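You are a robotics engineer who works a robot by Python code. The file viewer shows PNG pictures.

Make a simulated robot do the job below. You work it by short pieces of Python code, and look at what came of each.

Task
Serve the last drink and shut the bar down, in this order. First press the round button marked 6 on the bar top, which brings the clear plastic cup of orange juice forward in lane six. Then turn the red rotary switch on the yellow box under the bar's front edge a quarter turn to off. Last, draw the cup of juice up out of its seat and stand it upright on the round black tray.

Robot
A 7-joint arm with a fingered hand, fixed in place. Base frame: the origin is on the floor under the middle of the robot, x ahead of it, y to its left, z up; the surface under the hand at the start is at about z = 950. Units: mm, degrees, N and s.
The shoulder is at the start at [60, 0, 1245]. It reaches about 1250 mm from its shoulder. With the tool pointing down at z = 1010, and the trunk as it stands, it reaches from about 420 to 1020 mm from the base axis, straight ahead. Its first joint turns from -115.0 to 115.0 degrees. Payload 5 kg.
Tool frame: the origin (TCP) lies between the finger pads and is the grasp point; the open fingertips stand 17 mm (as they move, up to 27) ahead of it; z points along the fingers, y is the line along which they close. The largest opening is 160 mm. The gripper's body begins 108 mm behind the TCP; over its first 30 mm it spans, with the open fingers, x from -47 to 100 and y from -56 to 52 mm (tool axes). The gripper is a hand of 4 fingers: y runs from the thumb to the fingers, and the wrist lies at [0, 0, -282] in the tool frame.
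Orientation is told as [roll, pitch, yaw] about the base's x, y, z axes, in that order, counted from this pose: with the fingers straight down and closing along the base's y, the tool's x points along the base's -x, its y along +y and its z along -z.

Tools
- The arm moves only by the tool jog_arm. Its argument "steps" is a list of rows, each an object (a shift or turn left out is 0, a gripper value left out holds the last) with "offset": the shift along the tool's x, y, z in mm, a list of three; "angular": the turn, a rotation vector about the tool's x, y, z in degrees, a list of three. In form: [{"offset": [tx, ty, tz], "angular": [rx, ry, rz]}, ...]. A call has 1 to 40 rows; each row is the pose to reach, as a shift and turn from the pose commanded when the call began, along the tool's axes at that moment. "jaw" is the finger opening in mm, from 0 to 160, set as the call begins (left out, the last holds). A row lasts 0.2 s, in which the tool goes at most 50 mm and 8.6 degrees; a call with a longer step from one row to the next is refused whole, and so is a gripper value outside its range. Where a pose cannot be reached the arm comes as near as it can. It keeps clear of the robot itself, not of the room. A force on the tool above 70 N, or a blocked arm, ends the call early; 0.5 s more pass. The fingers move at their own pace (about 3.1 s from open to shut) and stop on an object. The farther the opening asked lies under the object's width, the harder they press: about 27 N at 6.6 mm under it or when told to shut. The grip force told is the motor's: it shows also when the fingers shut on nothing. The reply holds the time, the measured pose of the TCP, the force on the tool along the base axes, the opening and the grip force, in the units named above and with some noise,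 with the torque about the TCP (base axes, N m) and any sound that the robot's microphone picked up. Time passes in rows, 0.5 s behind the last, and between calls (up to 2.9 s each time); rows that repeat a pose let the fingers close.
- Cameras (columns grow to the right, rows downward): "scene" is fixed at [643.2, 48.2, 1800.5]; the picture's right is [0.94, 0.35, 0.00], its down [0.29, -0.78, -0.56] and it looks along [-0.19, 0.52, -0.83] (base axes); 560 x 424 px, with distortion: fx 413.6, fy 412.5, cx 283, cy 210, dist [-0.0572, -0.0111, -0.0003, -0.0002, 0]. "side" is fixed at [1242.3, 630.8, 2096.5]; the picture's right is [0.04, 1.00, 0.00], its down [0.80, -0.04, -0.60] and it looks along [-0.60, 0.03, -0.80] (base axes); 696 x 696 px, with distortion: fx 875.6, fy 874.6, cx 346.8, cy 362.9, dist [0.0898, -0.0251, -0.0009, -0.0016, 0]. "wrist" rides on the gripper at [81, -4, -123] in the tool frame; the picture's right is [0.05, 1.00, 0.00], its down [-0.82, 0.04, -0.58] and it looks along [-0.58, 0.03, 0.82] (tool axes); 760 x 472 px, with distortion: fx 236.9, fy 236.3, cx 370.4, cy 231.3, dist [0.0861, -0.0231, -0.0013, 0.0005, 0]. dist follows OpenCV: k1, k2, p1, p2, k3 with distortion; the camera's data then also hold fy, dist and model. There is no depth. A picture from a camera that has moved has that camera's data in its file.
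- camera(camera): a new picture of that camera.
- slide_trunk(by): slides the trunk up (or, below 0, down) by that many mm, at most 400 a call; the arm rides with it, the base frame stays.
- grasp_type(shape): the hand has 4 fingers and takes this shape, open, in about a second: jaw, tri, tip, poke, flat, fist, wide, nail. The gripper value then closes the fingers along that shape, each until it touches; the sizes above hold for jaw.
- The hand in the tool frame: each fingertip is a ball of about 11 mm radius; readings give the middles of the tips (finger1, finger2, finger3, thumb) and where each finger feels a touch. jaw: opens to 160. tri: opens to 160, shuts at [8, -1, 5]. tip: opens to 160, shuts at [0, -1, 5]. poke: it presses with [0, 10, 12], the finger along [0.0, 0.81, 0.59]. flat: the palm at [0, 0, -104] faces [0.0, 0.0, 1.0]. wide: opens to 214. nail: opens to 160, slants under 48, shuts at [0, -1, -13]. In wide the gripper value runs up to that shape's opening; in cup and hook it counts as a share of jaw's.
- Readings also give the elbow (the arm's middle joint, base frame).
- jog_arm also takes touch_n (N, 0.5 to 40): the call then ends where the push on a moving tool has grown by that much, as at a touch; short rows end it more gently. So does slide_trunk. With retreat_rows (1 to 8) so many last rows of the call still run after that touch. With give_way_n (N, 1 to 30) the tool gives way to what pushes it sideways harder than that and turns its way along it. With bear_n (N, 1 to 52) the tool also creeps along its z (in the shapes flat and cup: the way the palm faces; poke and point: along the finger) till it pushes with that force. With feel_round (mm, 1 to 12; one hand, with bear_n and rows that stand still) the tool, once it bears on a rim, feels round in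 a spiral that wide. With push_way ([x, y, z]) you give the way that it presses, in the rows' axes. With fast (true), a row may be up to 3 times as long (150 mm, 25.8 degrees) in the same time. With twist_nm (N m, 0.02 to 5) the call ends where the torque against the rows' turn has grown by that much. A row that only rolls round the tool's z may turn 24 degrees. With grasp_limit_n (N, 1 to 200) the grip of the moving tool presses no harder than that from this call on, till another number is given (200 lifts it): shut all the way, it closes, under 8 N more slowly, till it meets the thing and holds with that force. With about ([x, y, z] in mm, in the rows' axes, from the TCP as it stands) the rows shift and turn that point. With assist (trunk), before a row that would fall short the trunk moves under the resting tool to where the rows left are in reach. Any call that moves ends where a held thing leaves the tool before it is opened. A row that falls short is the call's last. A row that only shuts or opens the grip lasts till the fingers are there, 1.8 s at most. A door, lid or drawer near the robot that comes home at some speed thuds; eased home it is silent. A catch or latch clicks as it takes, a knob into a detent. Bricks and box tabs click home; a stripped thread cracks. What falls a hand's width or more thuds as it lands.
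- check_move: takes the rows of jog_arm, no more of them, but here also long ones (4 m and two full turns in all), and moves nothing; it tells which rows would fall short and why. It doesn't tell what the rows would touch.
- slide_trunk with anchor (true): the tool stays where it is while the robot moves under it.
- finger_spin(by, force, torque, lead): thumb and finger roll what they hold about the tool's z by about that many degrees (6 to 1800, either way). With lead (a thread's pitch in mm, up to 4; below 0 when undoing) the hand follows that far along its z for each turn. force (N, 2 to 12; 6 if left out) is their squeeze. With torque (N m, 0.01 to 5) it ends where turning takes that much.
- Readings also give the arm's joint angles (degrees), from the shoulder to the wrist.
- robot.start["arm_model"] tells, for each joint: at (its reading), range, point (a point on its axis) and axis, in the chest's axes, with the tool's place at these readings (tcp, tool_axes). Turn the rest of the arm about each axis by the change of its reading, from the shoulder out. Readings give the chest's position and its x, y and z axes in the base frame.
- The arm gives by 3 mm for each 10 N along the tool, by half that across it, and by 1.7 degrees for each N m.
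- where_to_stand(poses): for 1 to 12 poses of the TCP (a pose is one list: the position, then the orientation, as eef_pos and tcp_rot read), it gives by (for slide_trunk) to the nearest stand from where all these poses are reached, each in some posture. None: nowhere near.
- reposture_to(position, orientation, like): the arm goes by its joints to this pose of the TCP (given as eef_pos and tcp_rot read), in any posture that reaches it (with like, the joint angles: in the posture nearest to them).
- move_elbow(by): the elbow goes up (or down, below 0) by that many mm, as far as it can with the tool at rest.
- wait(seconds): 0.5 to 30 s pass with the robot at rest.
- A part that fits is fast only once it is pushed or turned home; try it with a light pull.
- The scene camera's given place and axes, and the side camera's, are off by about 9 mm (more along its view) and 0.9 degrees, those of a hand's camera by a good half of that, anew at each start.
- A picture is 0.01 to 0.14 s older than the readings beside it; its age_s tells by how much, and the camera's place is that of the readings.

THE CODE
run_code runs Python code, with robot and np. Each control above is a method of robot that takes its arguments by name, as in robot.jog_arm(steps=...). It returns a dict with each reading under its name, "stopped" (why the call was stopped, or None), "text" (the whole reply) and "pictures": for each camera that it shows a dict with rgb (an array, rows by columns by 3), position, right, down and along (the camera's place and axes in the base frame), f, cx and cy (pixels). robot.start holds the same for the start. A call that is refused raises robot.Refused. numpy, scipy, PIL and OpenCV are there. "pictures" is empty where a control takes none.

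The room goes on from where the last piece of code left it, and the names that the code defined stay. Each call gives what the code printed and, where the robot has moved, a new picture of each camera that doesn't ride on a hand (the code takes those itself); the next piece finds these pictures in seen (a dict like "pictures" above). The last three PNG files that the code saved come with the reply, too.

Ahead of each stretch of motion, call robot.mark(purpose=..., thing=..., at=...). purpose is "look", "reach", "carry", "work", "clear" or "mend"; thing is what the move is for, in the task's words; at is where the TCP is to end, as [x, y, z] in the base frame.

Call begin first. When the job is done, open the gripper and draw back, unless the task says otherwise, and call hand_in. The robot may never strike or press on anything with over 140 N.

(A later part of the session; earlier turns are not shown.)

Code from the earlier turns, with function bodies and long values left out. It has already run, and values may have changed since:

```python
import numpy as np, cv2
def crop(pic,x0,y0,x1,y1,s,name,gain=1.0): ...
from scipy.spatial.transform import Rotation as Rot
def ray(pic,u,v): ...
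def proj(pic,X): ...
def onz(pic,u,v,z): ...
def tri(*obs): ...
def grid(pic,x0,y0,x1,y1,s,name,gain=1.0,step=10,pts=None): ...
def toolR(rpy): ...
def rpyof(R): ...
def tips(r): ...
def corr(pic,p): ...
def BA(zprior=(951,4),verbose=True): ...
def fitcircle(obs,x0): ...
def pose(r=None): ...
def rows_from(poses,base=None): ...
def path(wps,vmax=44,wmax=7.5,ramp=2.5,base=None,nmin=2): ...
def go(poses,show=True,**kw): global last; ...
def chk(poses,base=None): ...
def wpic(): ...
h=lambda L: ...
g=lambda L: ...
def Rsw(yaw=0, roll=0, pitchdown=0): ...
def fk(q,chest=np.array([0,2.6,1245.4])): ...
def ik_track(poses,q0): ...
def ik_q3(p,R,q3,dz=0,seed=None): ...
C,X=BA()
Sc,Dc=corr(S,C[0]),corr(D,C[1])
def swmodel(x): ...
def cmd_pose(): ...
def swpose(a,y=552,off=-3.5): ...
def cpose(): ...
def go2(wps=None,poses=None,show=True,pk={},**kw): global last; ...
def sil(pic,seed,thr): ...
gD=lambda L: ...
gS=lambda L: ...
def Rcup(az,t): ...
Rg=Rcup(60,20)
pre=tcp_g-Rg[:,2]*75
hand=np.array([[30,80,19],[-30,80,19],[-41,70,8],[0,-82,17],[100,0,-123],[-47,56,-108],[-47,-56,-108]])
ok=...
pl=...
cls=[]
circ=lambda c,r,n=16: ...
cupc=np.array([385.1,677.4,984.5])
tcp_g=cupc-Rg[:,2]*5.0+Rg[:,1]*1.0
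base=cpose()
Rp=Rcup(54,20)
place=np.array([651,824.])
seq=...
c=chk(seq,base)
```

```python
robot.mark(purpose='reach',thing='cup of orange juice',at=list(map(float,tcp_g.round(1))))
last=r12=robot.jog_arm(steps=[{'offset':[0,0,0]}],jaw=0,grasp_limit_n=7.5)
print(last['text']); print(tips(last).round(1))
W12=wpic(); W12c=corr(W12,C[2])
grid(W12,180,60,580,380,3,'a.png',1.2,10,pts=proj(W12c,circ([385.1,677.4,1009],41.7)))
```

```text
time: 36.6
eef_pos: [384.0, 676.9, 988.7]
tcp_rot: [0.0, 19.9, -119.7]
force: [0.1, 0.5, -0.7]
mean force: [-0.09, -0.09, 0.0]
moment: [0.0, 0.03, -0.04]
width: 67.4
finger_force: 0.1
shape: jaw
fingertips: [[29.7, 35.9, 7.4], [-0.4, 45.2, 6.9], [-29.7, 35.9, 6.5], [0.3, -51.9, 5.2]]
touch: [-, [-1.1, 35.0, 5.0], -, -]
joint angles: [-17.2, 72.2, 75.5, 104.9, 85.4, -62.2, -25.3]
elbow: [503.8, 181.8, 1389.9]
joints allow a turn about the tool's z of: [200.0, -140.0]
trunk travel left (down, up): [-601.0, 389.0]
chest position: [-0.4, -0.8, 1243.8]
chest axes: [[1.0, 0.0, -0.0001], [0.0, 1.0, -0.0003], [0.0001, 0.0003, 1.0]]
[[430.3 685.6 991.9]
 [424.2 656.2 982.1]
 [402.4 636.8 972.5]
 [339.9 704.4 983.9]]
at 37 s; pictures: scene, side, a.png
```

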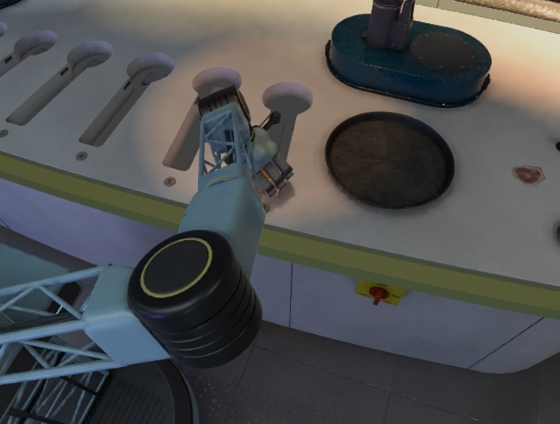

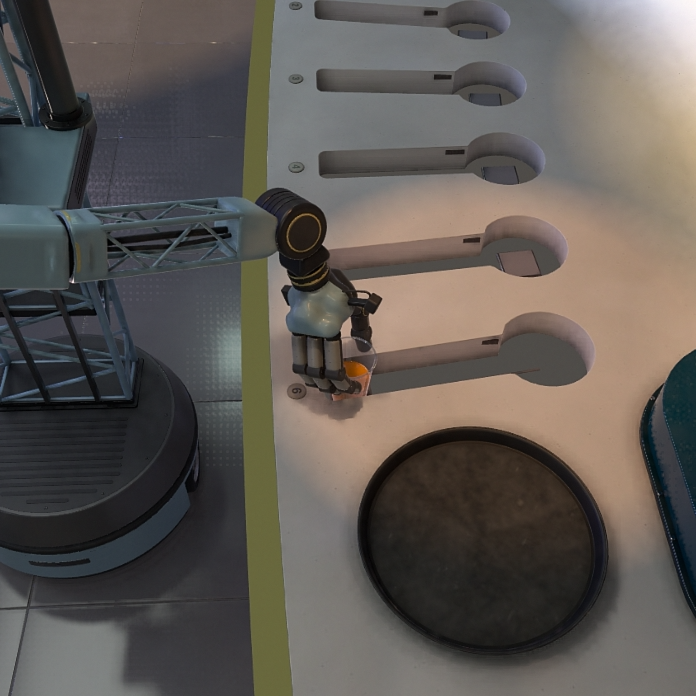

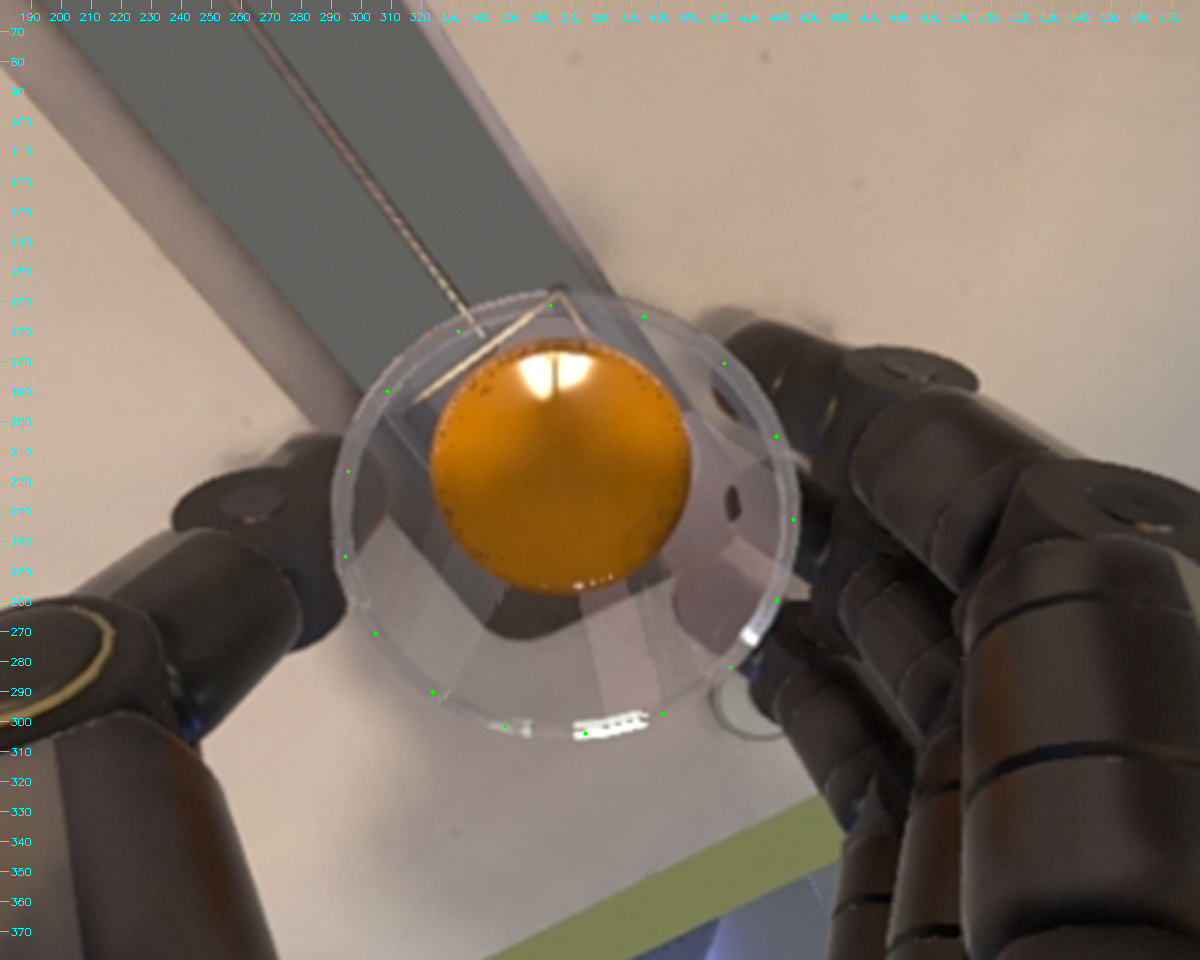

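```python
last=r13=robot.wait(seconds=0.6)
print(last['text']); print(tips(last).round(1))
W13=wpic(); W13c=corr(W13,C[2])
grid(W13,180,60,580,380,3,'a.png',1.2,10,pts=proj(W13c,circ([385.1,677.4,1009],41.7)))
```

```text
time: 37.2
eef_pos: [384.1, 677.0, 988.3]
tcp_rot: [0.0, 19.8, -119.7]
force: [1.4, 0.2, 0.1]
mean force: [0.9, -0.01, -0.01]
moment: [-0.04, -0.02, 0.02]
width: 63.7
finger_force: 7.9
shape: jaw
fingertips: [[30.1, 33.6, 6.1], [0.2, 43.2, 5.4], [-30.6, 33.5, 5.8], [0.3, -49.7, 3.2]]
touch: [[25.9, 26.8, 2.1], [-0.9, 33.9, 4.8], [-23.7, 27.0, 6.6], [1.9, -43.7, -18.5]]
joint angles: [-17.3, 72.2, 75.5, 104.9, 85.4, -62.2, -25.3]
elbow: [503.5, 181.9, 1386.7]
trunk travel left (down, up): [-601.0, 389.0]
chest position: [0.2, -0.2, 1244.4]
chest axes: [[1.0, 0.0, -0.0001], [0.0, 1.0, -0.0004], [0.0001, 0.0004, 1.0]]
[[428.3 686.7 992.8]
 [422.6 657.3 983.3]
 [399.9 637.1 972.5]
 [341.6 702.8 985.4]]
at 37 s; pictures: scene, side, a.png
```

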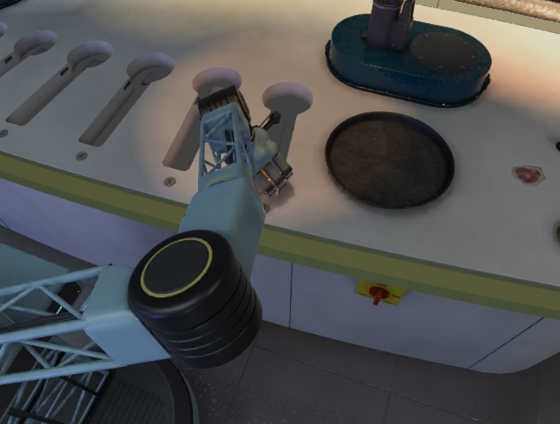

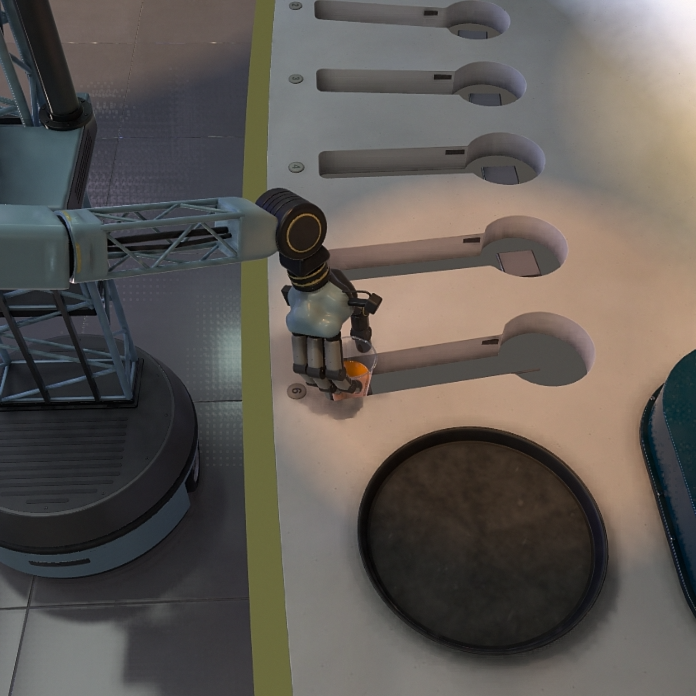

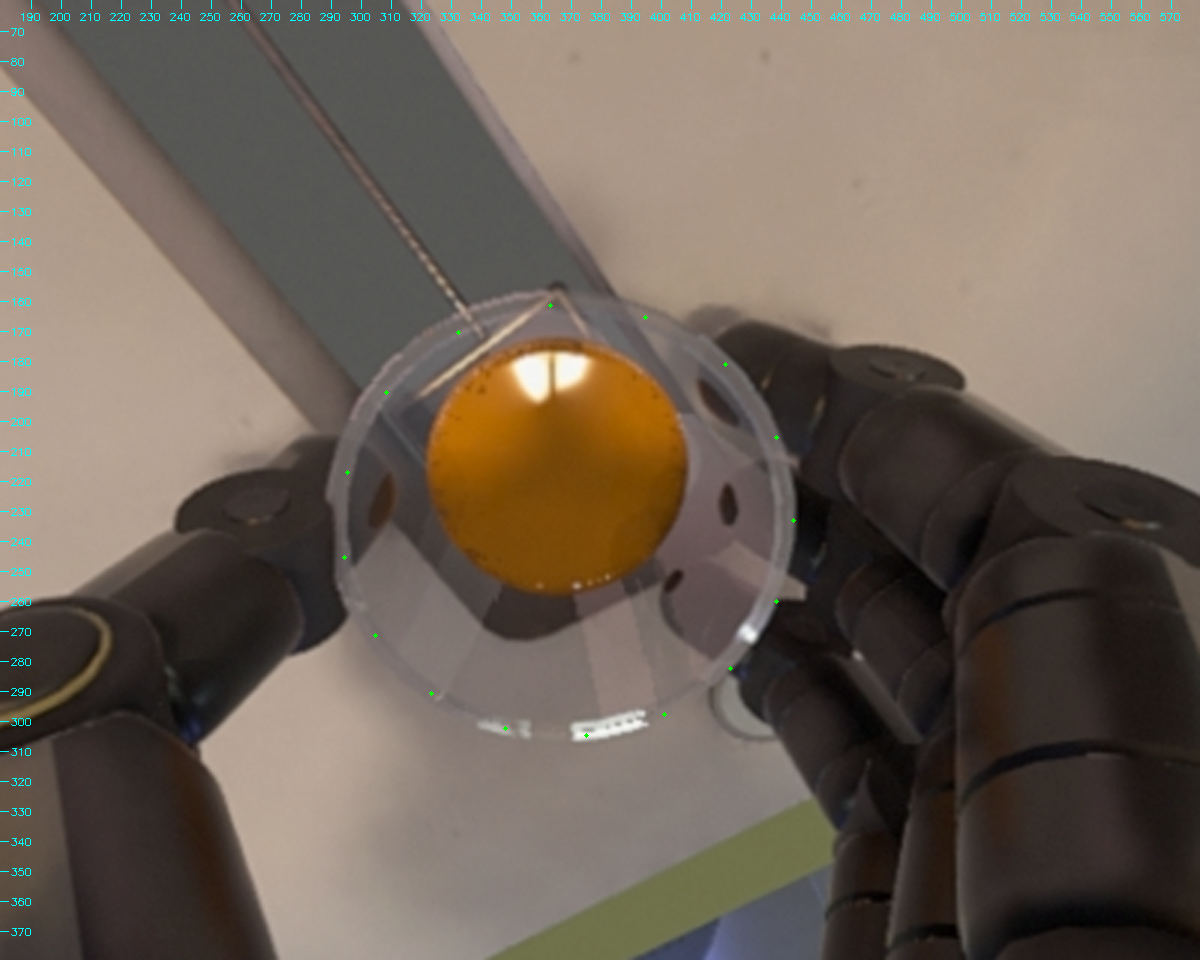

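```python
p0,Rn=cpose(); pg=np.array(last['eef_pos'])
robot.mark(purpose='carry',thing='cup of orange juice',at=list(map(float,(p0+[0,0,100]).round(1))))
dz=[1.5,4.5,9,15,23,33,45,58,71,83,92,98,100]
last=r14=robot.jog_arm(steps=rows_from([(p0+[0,0,d],Rn) for d in dz],(p0,Rn)))
print(last['text'])
W14=wpic(); W14c=corr(W14,C[2])
sh=np.array(last['eef_pos'])-pg
cc=np.array([384.6,677.7,1009])+sh
grid(W14,180,60,580,380,3,'a.png',1.2,10,pts=proj(W14c,circ(cc,41.7)))
D14=robot.camera(camera='side')['pictures']['side']; S14=robot.camera(camera='scene')['pictures']['scene']
grid(D14,280,250,420,410,7,'b.png',1.3,10,pts=proj(Dc,np.r_[circ(cc,41.7),circ(cc-[0,0,110],26)]))
```

```text
time: 40.3
eef_pos: [385.4, 674.1, 1089.4]
tcp_rot: [0.0, 19.9, -120.2]
force: [-0.4, -0.3, -2.1]
moment: [-0.01, 0.0, 0.02]
width: 60.5
finger_force: 7.3
shape: jaw
fingertips: [[30.1, 33.0, 5.9], [0.1, 43.1, 6.2], [-29.4, 32.0, 6.3], [-0.4, -49.3, 4.3]]
touch: [[26.1, 25.4, 1.9], [-0.8, 33.8, 5.6], [-24.6, 25.9, 6.5], [1.9, -38.6, 3.0]]
joint angles: [-15.4, 66.7, 82.3, 103.7, 93.5, -67.0, -29.3]
elbow: [490.0, 161.3, 1436.9]
joints allow a turn about the tool's z of: [200.0, -140.0]
trunk travel left (down, up): [-601.0, 389.0]
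chest position: [0.6, -0.5, 1245.5]
chest axes: [[1.0, 0.0, -0.0001], [0.0, 1.0, -0.0002], [0.0001, 0.0002, 1.0]]
at 40 s; pictures: scene, side, a.png, b.png
```

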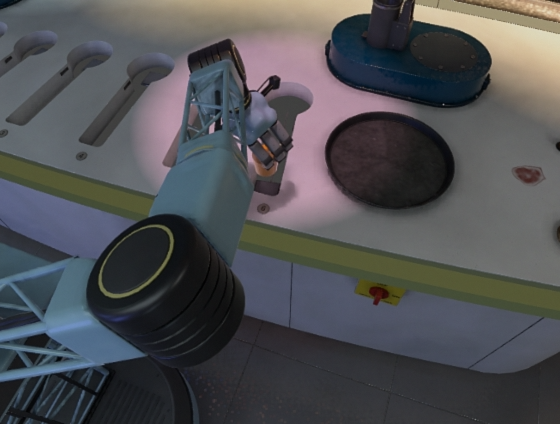

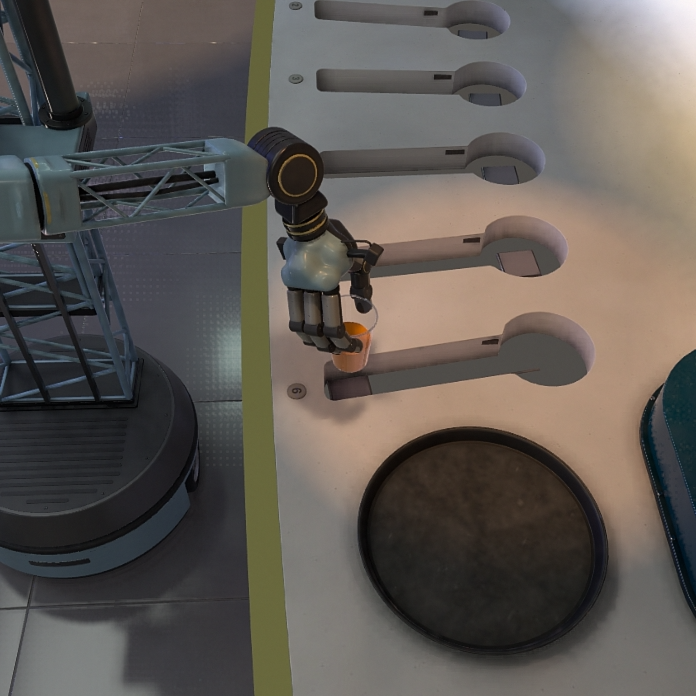

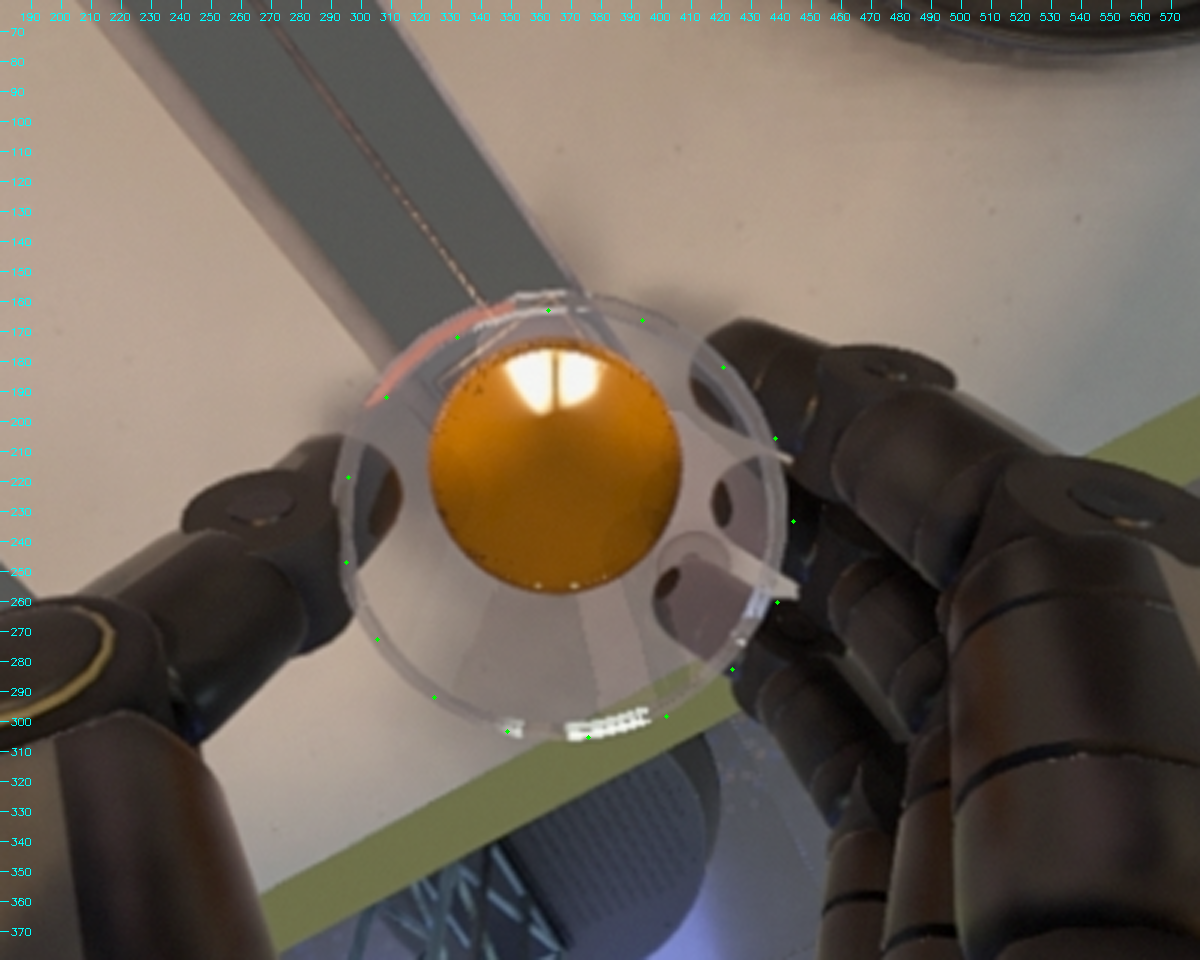

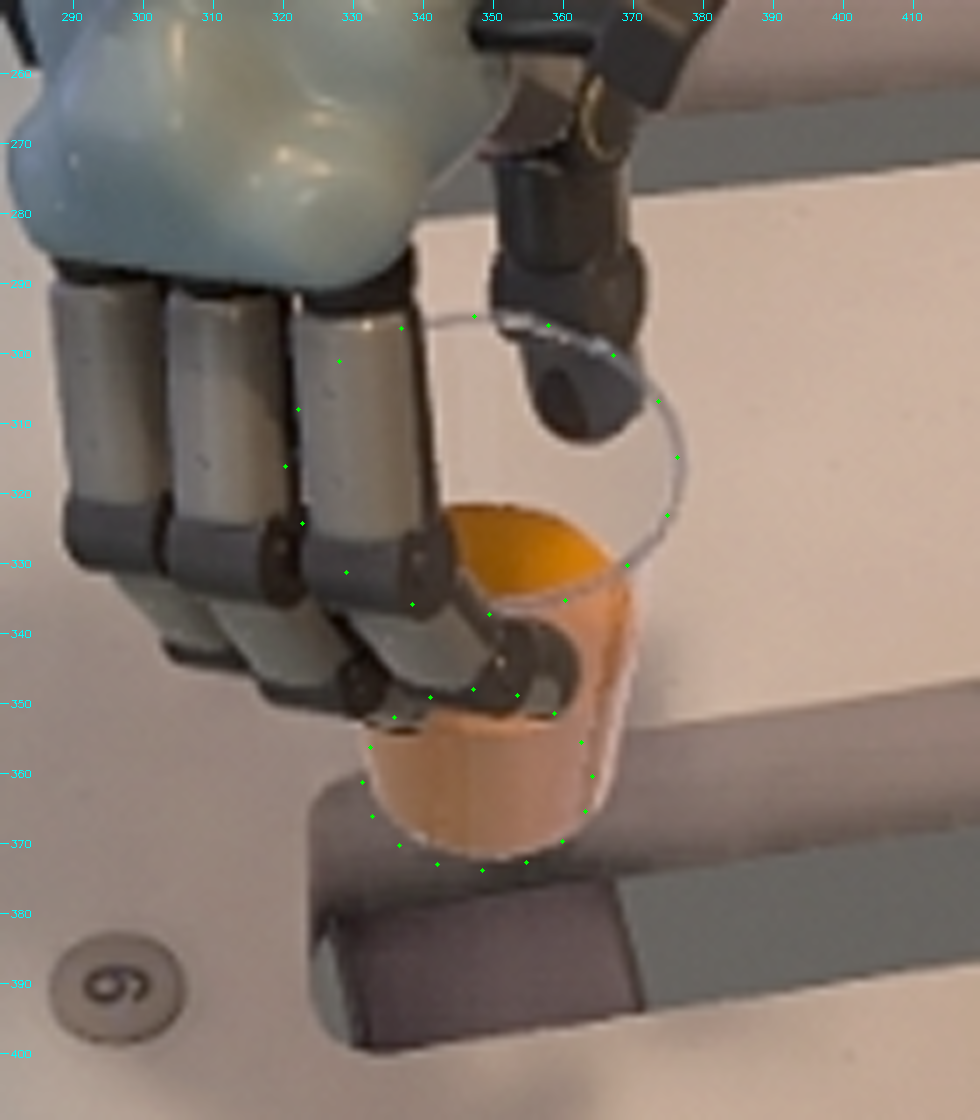

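```python
base=cpose()
Rz=lambda a: Rot.from_euler('z',a,degrees=True).as_matrix()
pl=path([([515,748,1095],Rcup(57.5,20)),([620,807,1082],Rcup(55,20)),([651,824,1054],Rcup(54,20))],base=base,vmax=30,ramp=4)
print(len(pl)); c=chk(pl,base)
if 'every row is in reach' in c['text']:
    robot.mark(purpose='carry',thing='cup of orange juice',at=[651,824,1043])
    last=r15=robot.jog_arm(steps=rows_from(pl,base)); print(last['text'])
    W15=wpic(); W15c=corr(W15,C[2])
    p15,R15=pose()
    cc=p15+R15@(pose(r14)[1].T@(np.array([384.6,677.7,1009])+sh-pose(r14)[0])); print(cc)
    grid(W15,180,60,580,380,3,'a.png',1.2,10,pts=proj(W15c,circ(cc,41.7)))
    D15=robot.camera(camera='side')['pictures']['side']; S15=robot.camera(camera='scene')['pictures']['scene']
    grid(D15,390,410,530,570,7,'b.png',1.4,10,pts=proj(Dc,np.r_[circ(cc,41.7),circ(cc-[0,0,107],26)]))
    grid(S15,330,80,430,180,9,'c.png',1.4,10,pts=proj(Sc,np.r_[circ(cc,41.7),circ(cc-[0,0,107],26)]))
```

```text
15
every row is in reach
fingertips at the last pose, as now bent (base frame): [[695.0, 831.0, 1060.0], [686.0, 802.0, 1049.0], [662.0, 785.0, 1039.0], [612.0, 855.0, 1051.0]]
time: 44.6
eef_pos: [650.7, 824.7, 1053.2]
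tcp_rot: [-0.1, 20.1, -125.7]
force: [0.2, 0.3, -1.7]
moment: [0.01, 0.0, 0.02]
width: 60.4
finger_force: 7.3
shape: jaw
fingertips: [[30.1, 33.0, 5.9], [0.1, 43.1, 6.2], [-29.4, 32.0, 6.3], [-0.4, -49.3, 4.3]]
touch: [[25.7, 26.2, 2.1], [-1.2, 33.4, 4.6], [-23.9, 25.9, 7.3], [1.6, -37.2, 3.1]]
joint angles: [-33.2, 80.3, 78.2, 44.9, 97.2, -70.1, -66.0]
elbow: [450.4, 304.5, 1318.4]
joints allow a turn about the tool's z of: [240.0, -100.0]
trunk travel left (down, up): [-601.0, 389.0]
chest position: [0.8, -0.5, 1243.2]
chest axes: [[1.0, 0.0, -0.0002], [0.0, 1.0, -0.0006], [0.0002, 0.0006, 1.0]]
[ 651.2498303   825.27069256 1073.90270506]
at 45 s; pictures: scene, side, a.png, b.png, c.png
```

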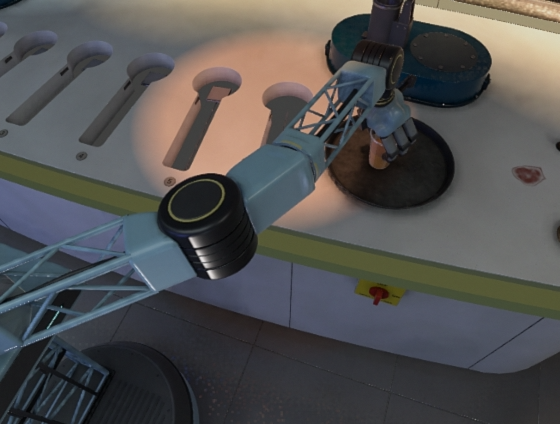

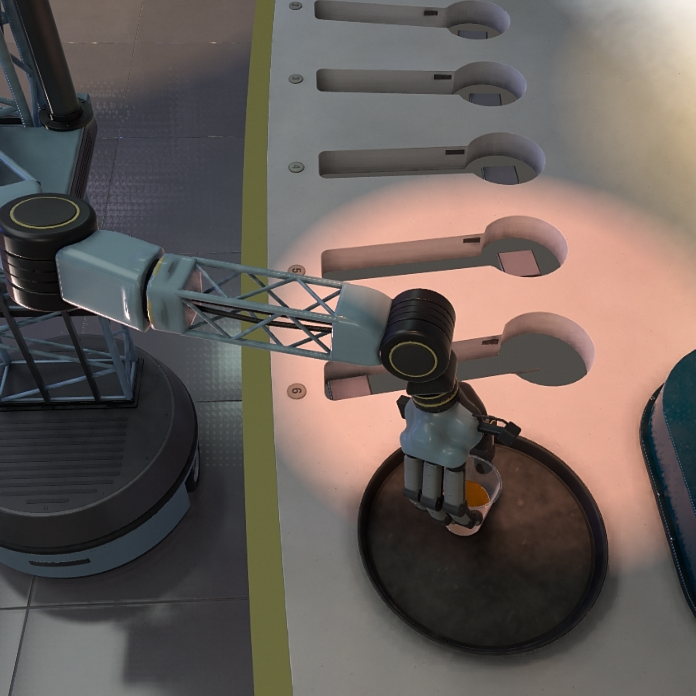

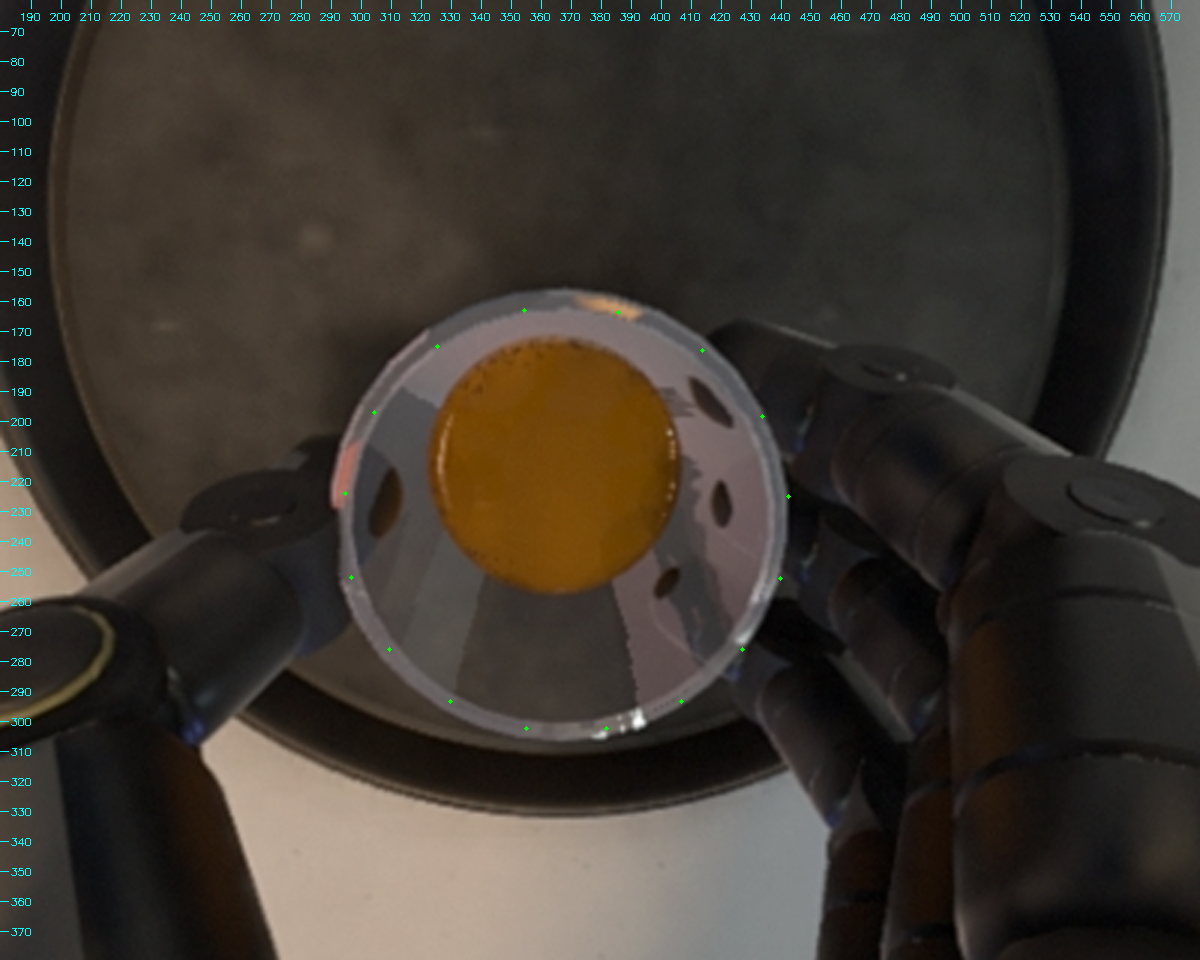

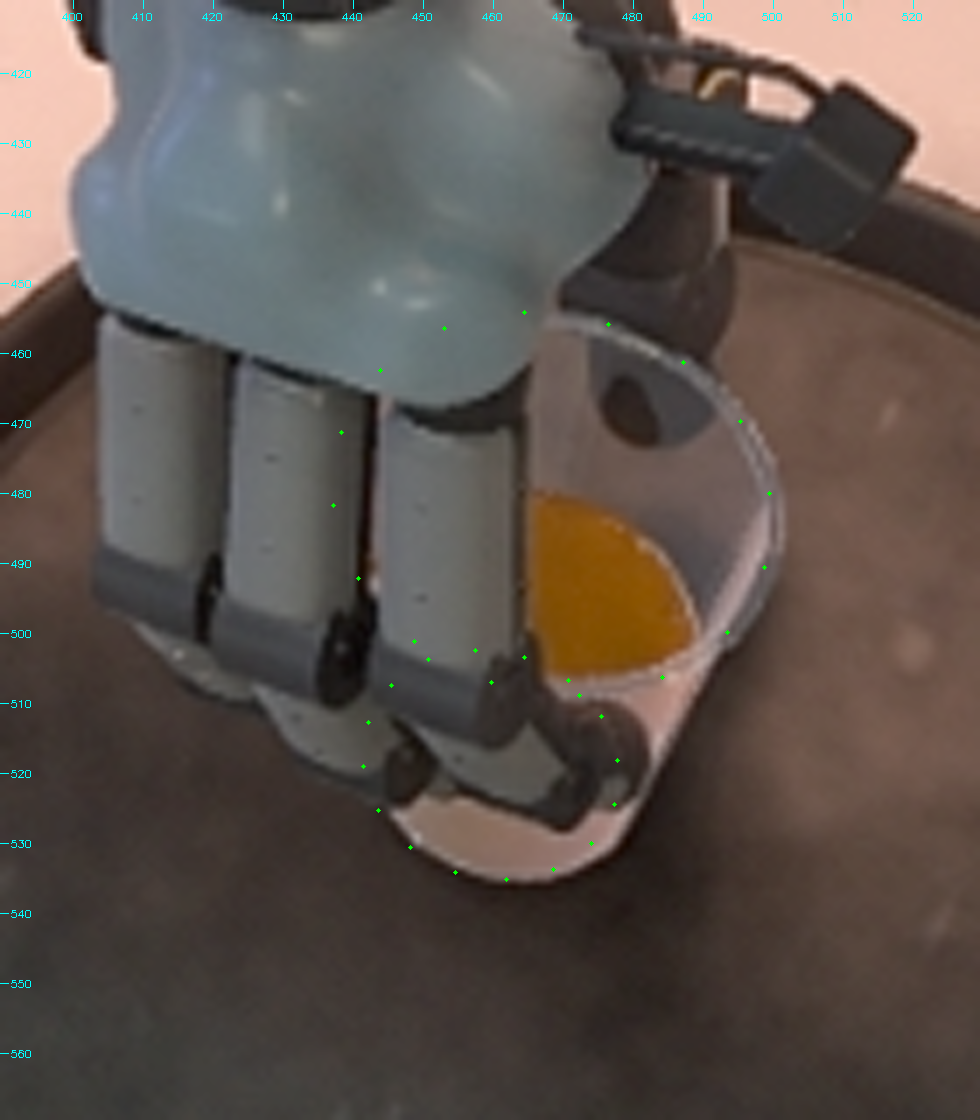

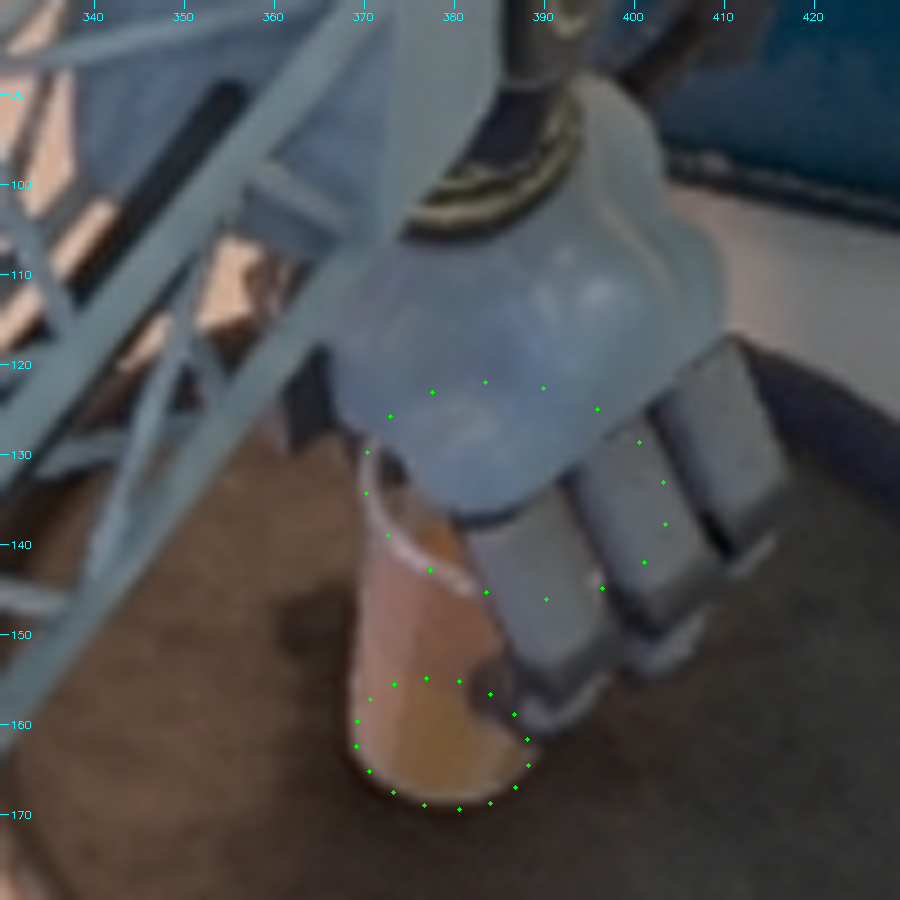

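```python
p0,Rn=cpose()
robot.mark(purpose='carry',thing='cup of orange juice',at=[651,824,1042])
dz=[2.5,5,7]+list(np.arange(8.3,21,1.3))
last=r16=robot.jog_arm(steps=rows_from([(p0-[0,0,d],Rn) for d in dz],(p0,Rn)),touch_n=2.2)
print(last['text'])
W16=wpic(); grid(W16,180,60,580,380,3,'a.png',1.2,10)
```

```text
time: 47.4
eef_pos: [650.4, 824.6, 1040.5]
tcp_rot: [-0.1, 20.1, -125.7]
force: [0.7, 0.6, -0.5]
moment: [-0.02, -0.01, -0.01]
width: 60.4
finger_force: 7.6
shape: jaw
fingertips: [[30.1, 33.0, 5.9], [0.1, 43.1, 6.2], [-29.4, 32.0, 6.3], [-0.4, -49.3, 4.3]]
touch: [[26.3, 26.5, 2.8], [-1.6, 33.2, 5.3], [-23.6, 25.7, 7.2], [2.1, -38.0, 3.3]]
joint angles: [-33.1, 81.0, 77.8, 45.4, 96.9, -69.3, -65.5]
elbow: [452.0, 305.2, 1312.2]
joints allow a turn about the tool's z of: [240.0, -100.0]
trunk travel left (down, up): [-598.0, 392.0]
chest position: [0.8, -0.6, 1243.2]
chest axes: [[1.0, 0.0, -0.0002], [0.0, 1.0, -0.0005], [0.0002, 0.0005, 1.0]]
stopped in row 12: the force on the tool changed by as much as was asked; the commanded pose now lies on the row's line, as far along as the tool got
at 47 s; pictures: scene, side, a.png
```

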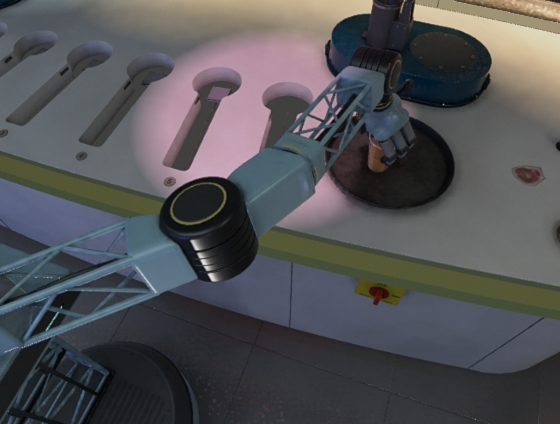

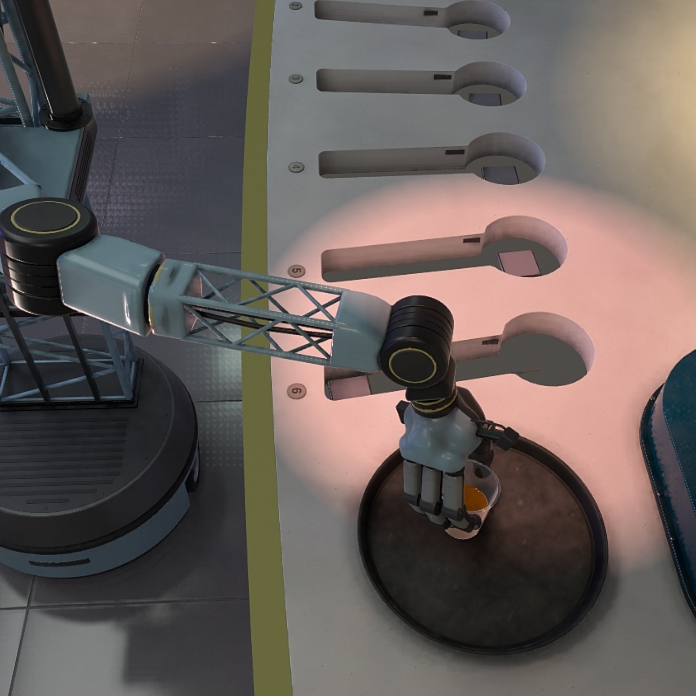

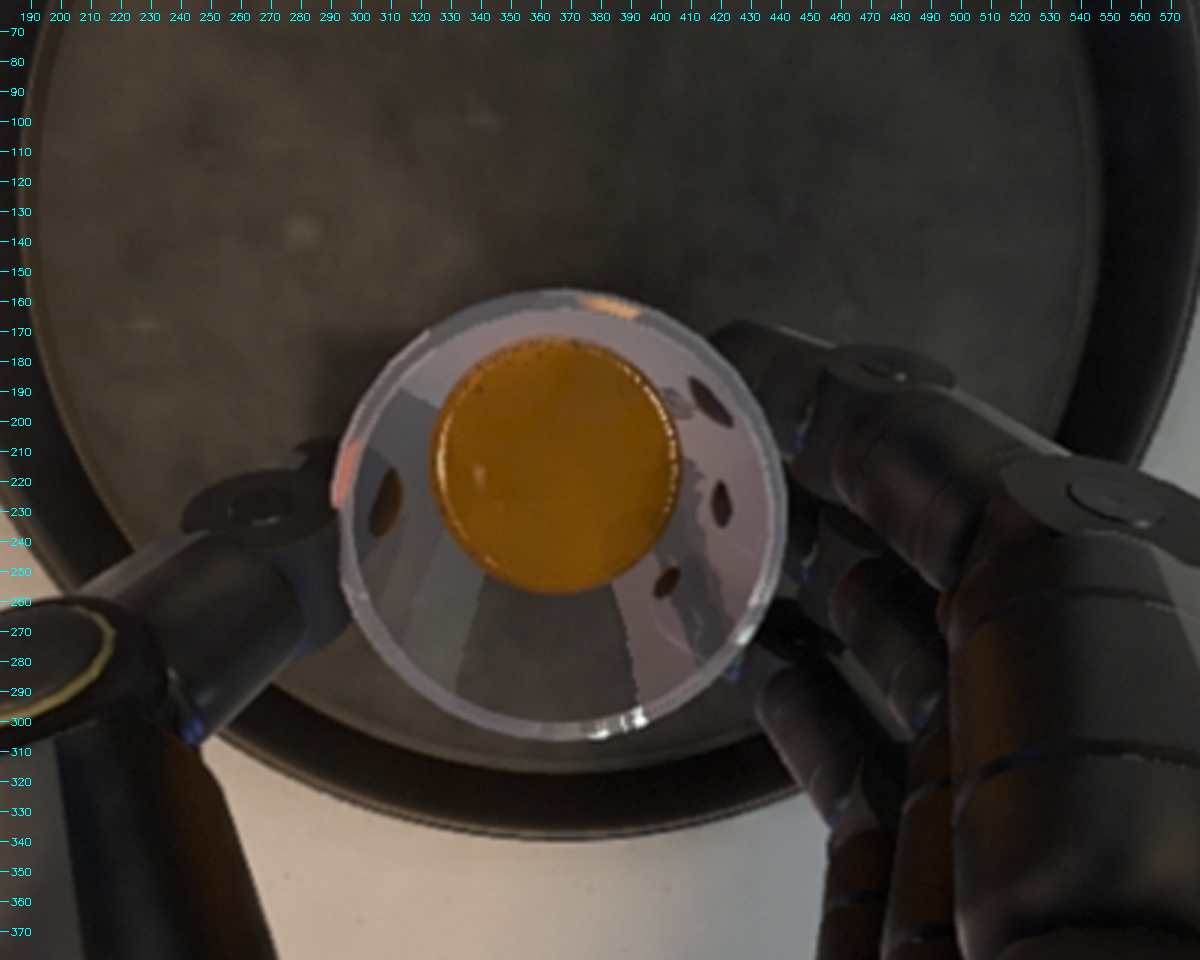

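```python
robot.mark(purpose='clear',thing='cup of orange juice',at=[590,740,1175])
last=r17=robot.jog_arm(steps=[{'offset':[0,0,0]}],jaw=116)
print(last['text'])
if last['width']>105 and 'touch' not in last['text']:
    base=cpose(); p0,Rn=base
    pl=path([(p0-Rn[:,2]*70,Rn),([590,740,1175],Rn)],base=base,vmax=38,ramp=3)
    last=r18=robot.jog_arm(steps=rows_from(pl,base)); print(last['text'])
W18=wpic(); grid(W18,180,20,580,340,3,'a.png',1.2,10)
D18=robot.camera(camera='side')['pictures']['side']; S18=robot.camera(camera='scene')['pictures']['scene']
cc=np.array([651,825.2,1061.2])
grid(D18,390,410,530,570,7,'b.png',1.4,10,pts=proj(Dc,np.r_[circ(cc,41.7),circ(cc-[0,0,107],26)]))
grid(S18,320,90,470,320,4,'c.png',1.4,10)
```

```text
time: 49.6
eef_pos: [650.4, 824.5, 1041.0]
tcp_rot: [-0.1, 20.1, -125.7]
force: [0.0, 0.0, -0.4]
mean force: [0.0, 0.04, -0.2]
moment: [0.0, -0.01, -0.01]
width: 116.8
finger_force: 0.0
shape: jaw
fingertips: [[29.7, 68.0, 7.3], [-0.1, 67.3, 7.4], [-29.8, 68.2, 7.1], [0.0, -72.0, 3.4]]
joint angles: [-33.0, 81.0, 77.8, 45.4, 96.9, -69.3, -65.5]
elbow: [450.4, 303.2, 1311.3]
joints allow a turn about the tool's z of: [240.0, -100.0]
trunk travel left (down, up): [-598.0, 392.0]
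chest position: [0.7, -0.7, 1243.2]
chest axes: [[1.0, 0.0, -0.0001], [0.0, 1.0, -0.0004], [0.0001, 0.0004, 1.0]]
time: 51.7
eef_pos: [590.1, 739.7, 1176.2]
tcp_rot: [-0.1, 20.2, -125.7]
force: [-0.7, -0.3, 0.3]
moment: [0.02, -0.02, -0.02]
width: 116.7
finger_force: 0.1
shape: jaw
fingertips: [[29.7, 68.0, 7.3], [-0.1, 67.3, 7.4], [-29.8, 68.2, 7.1], [0.0, -71.0, 4.2]]
joint angles: [-20.1, 68.6, 82.4, 70.1, 101.0, -73.9, -53.9]
elbow: [484.6, 202.6, 1418.7]
joints allow a turn about the tool's z of: [230.0, -110.0]
trunk travel left (down, up): [-598.0, 392.0]
chest position: [0.7, -0.7, 1243.2]
chest axes: [[1.0, 0.0, -0.0001], [0.0, 1.0, -0.0004], [0.0001, 0.0004, 1.0]]
at 52 s; pictures: scene, side, a.png, b.png, c.png
```

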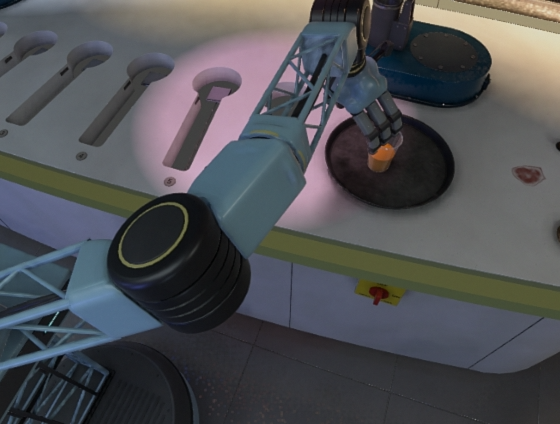

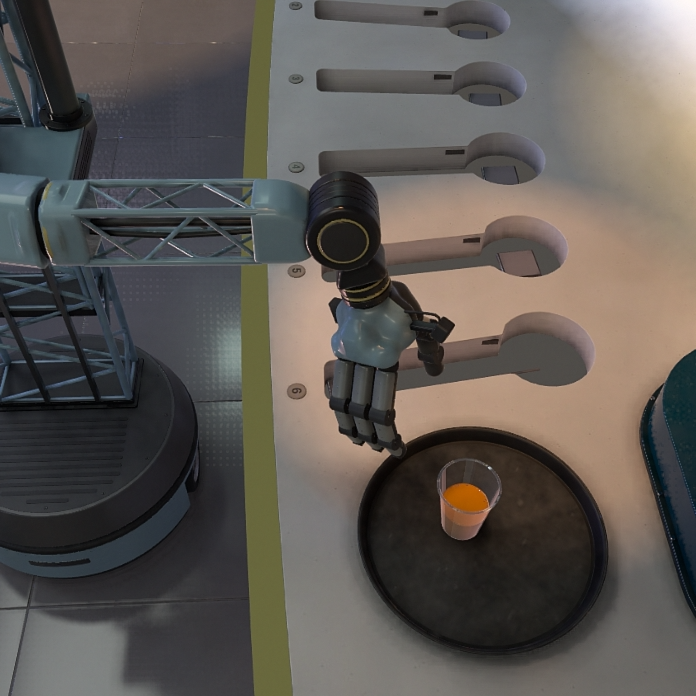

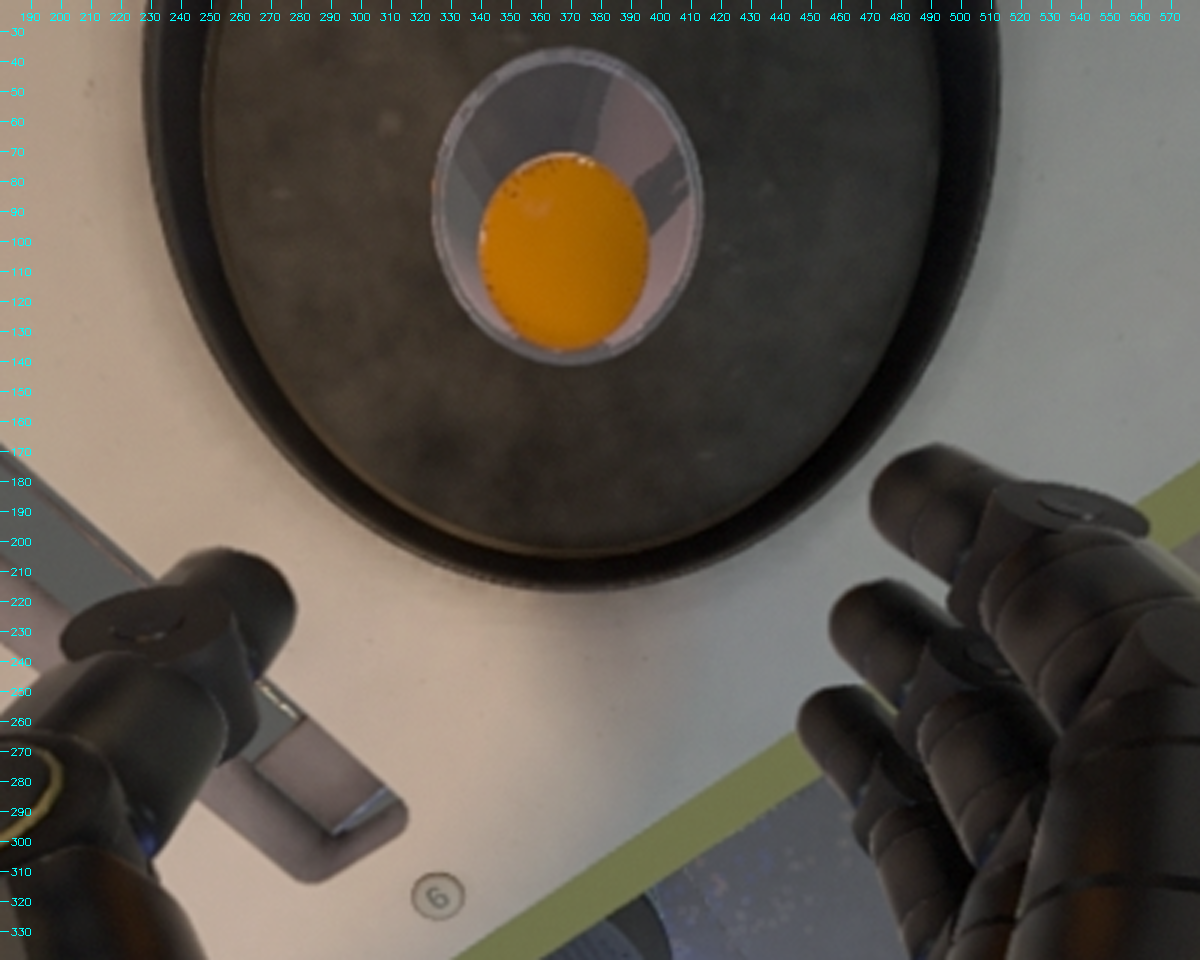

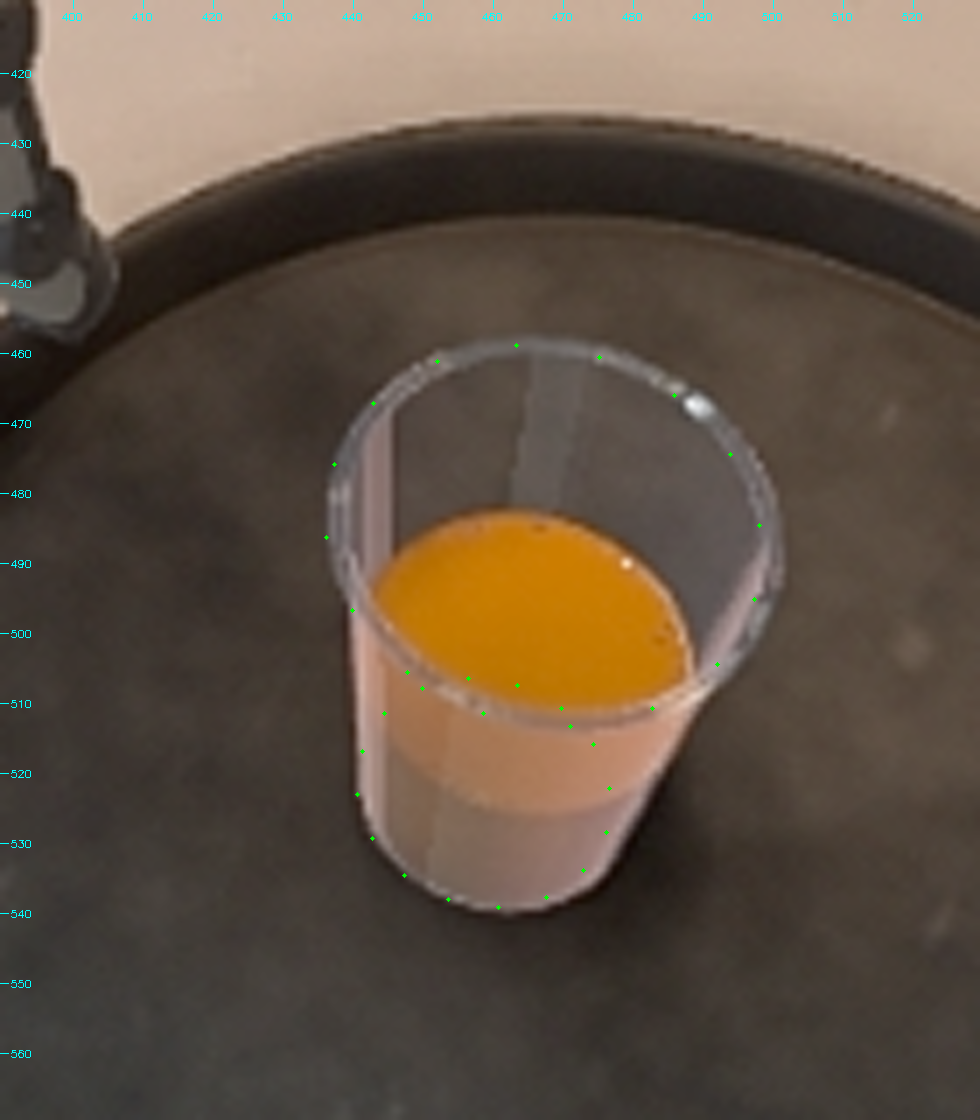

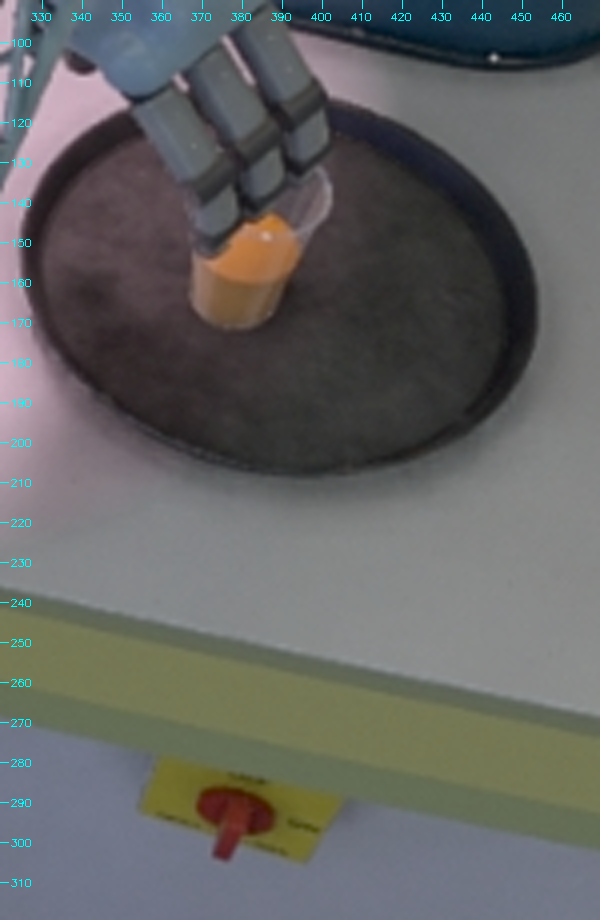

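Request:
hand_in()

```text
Handed in.
```

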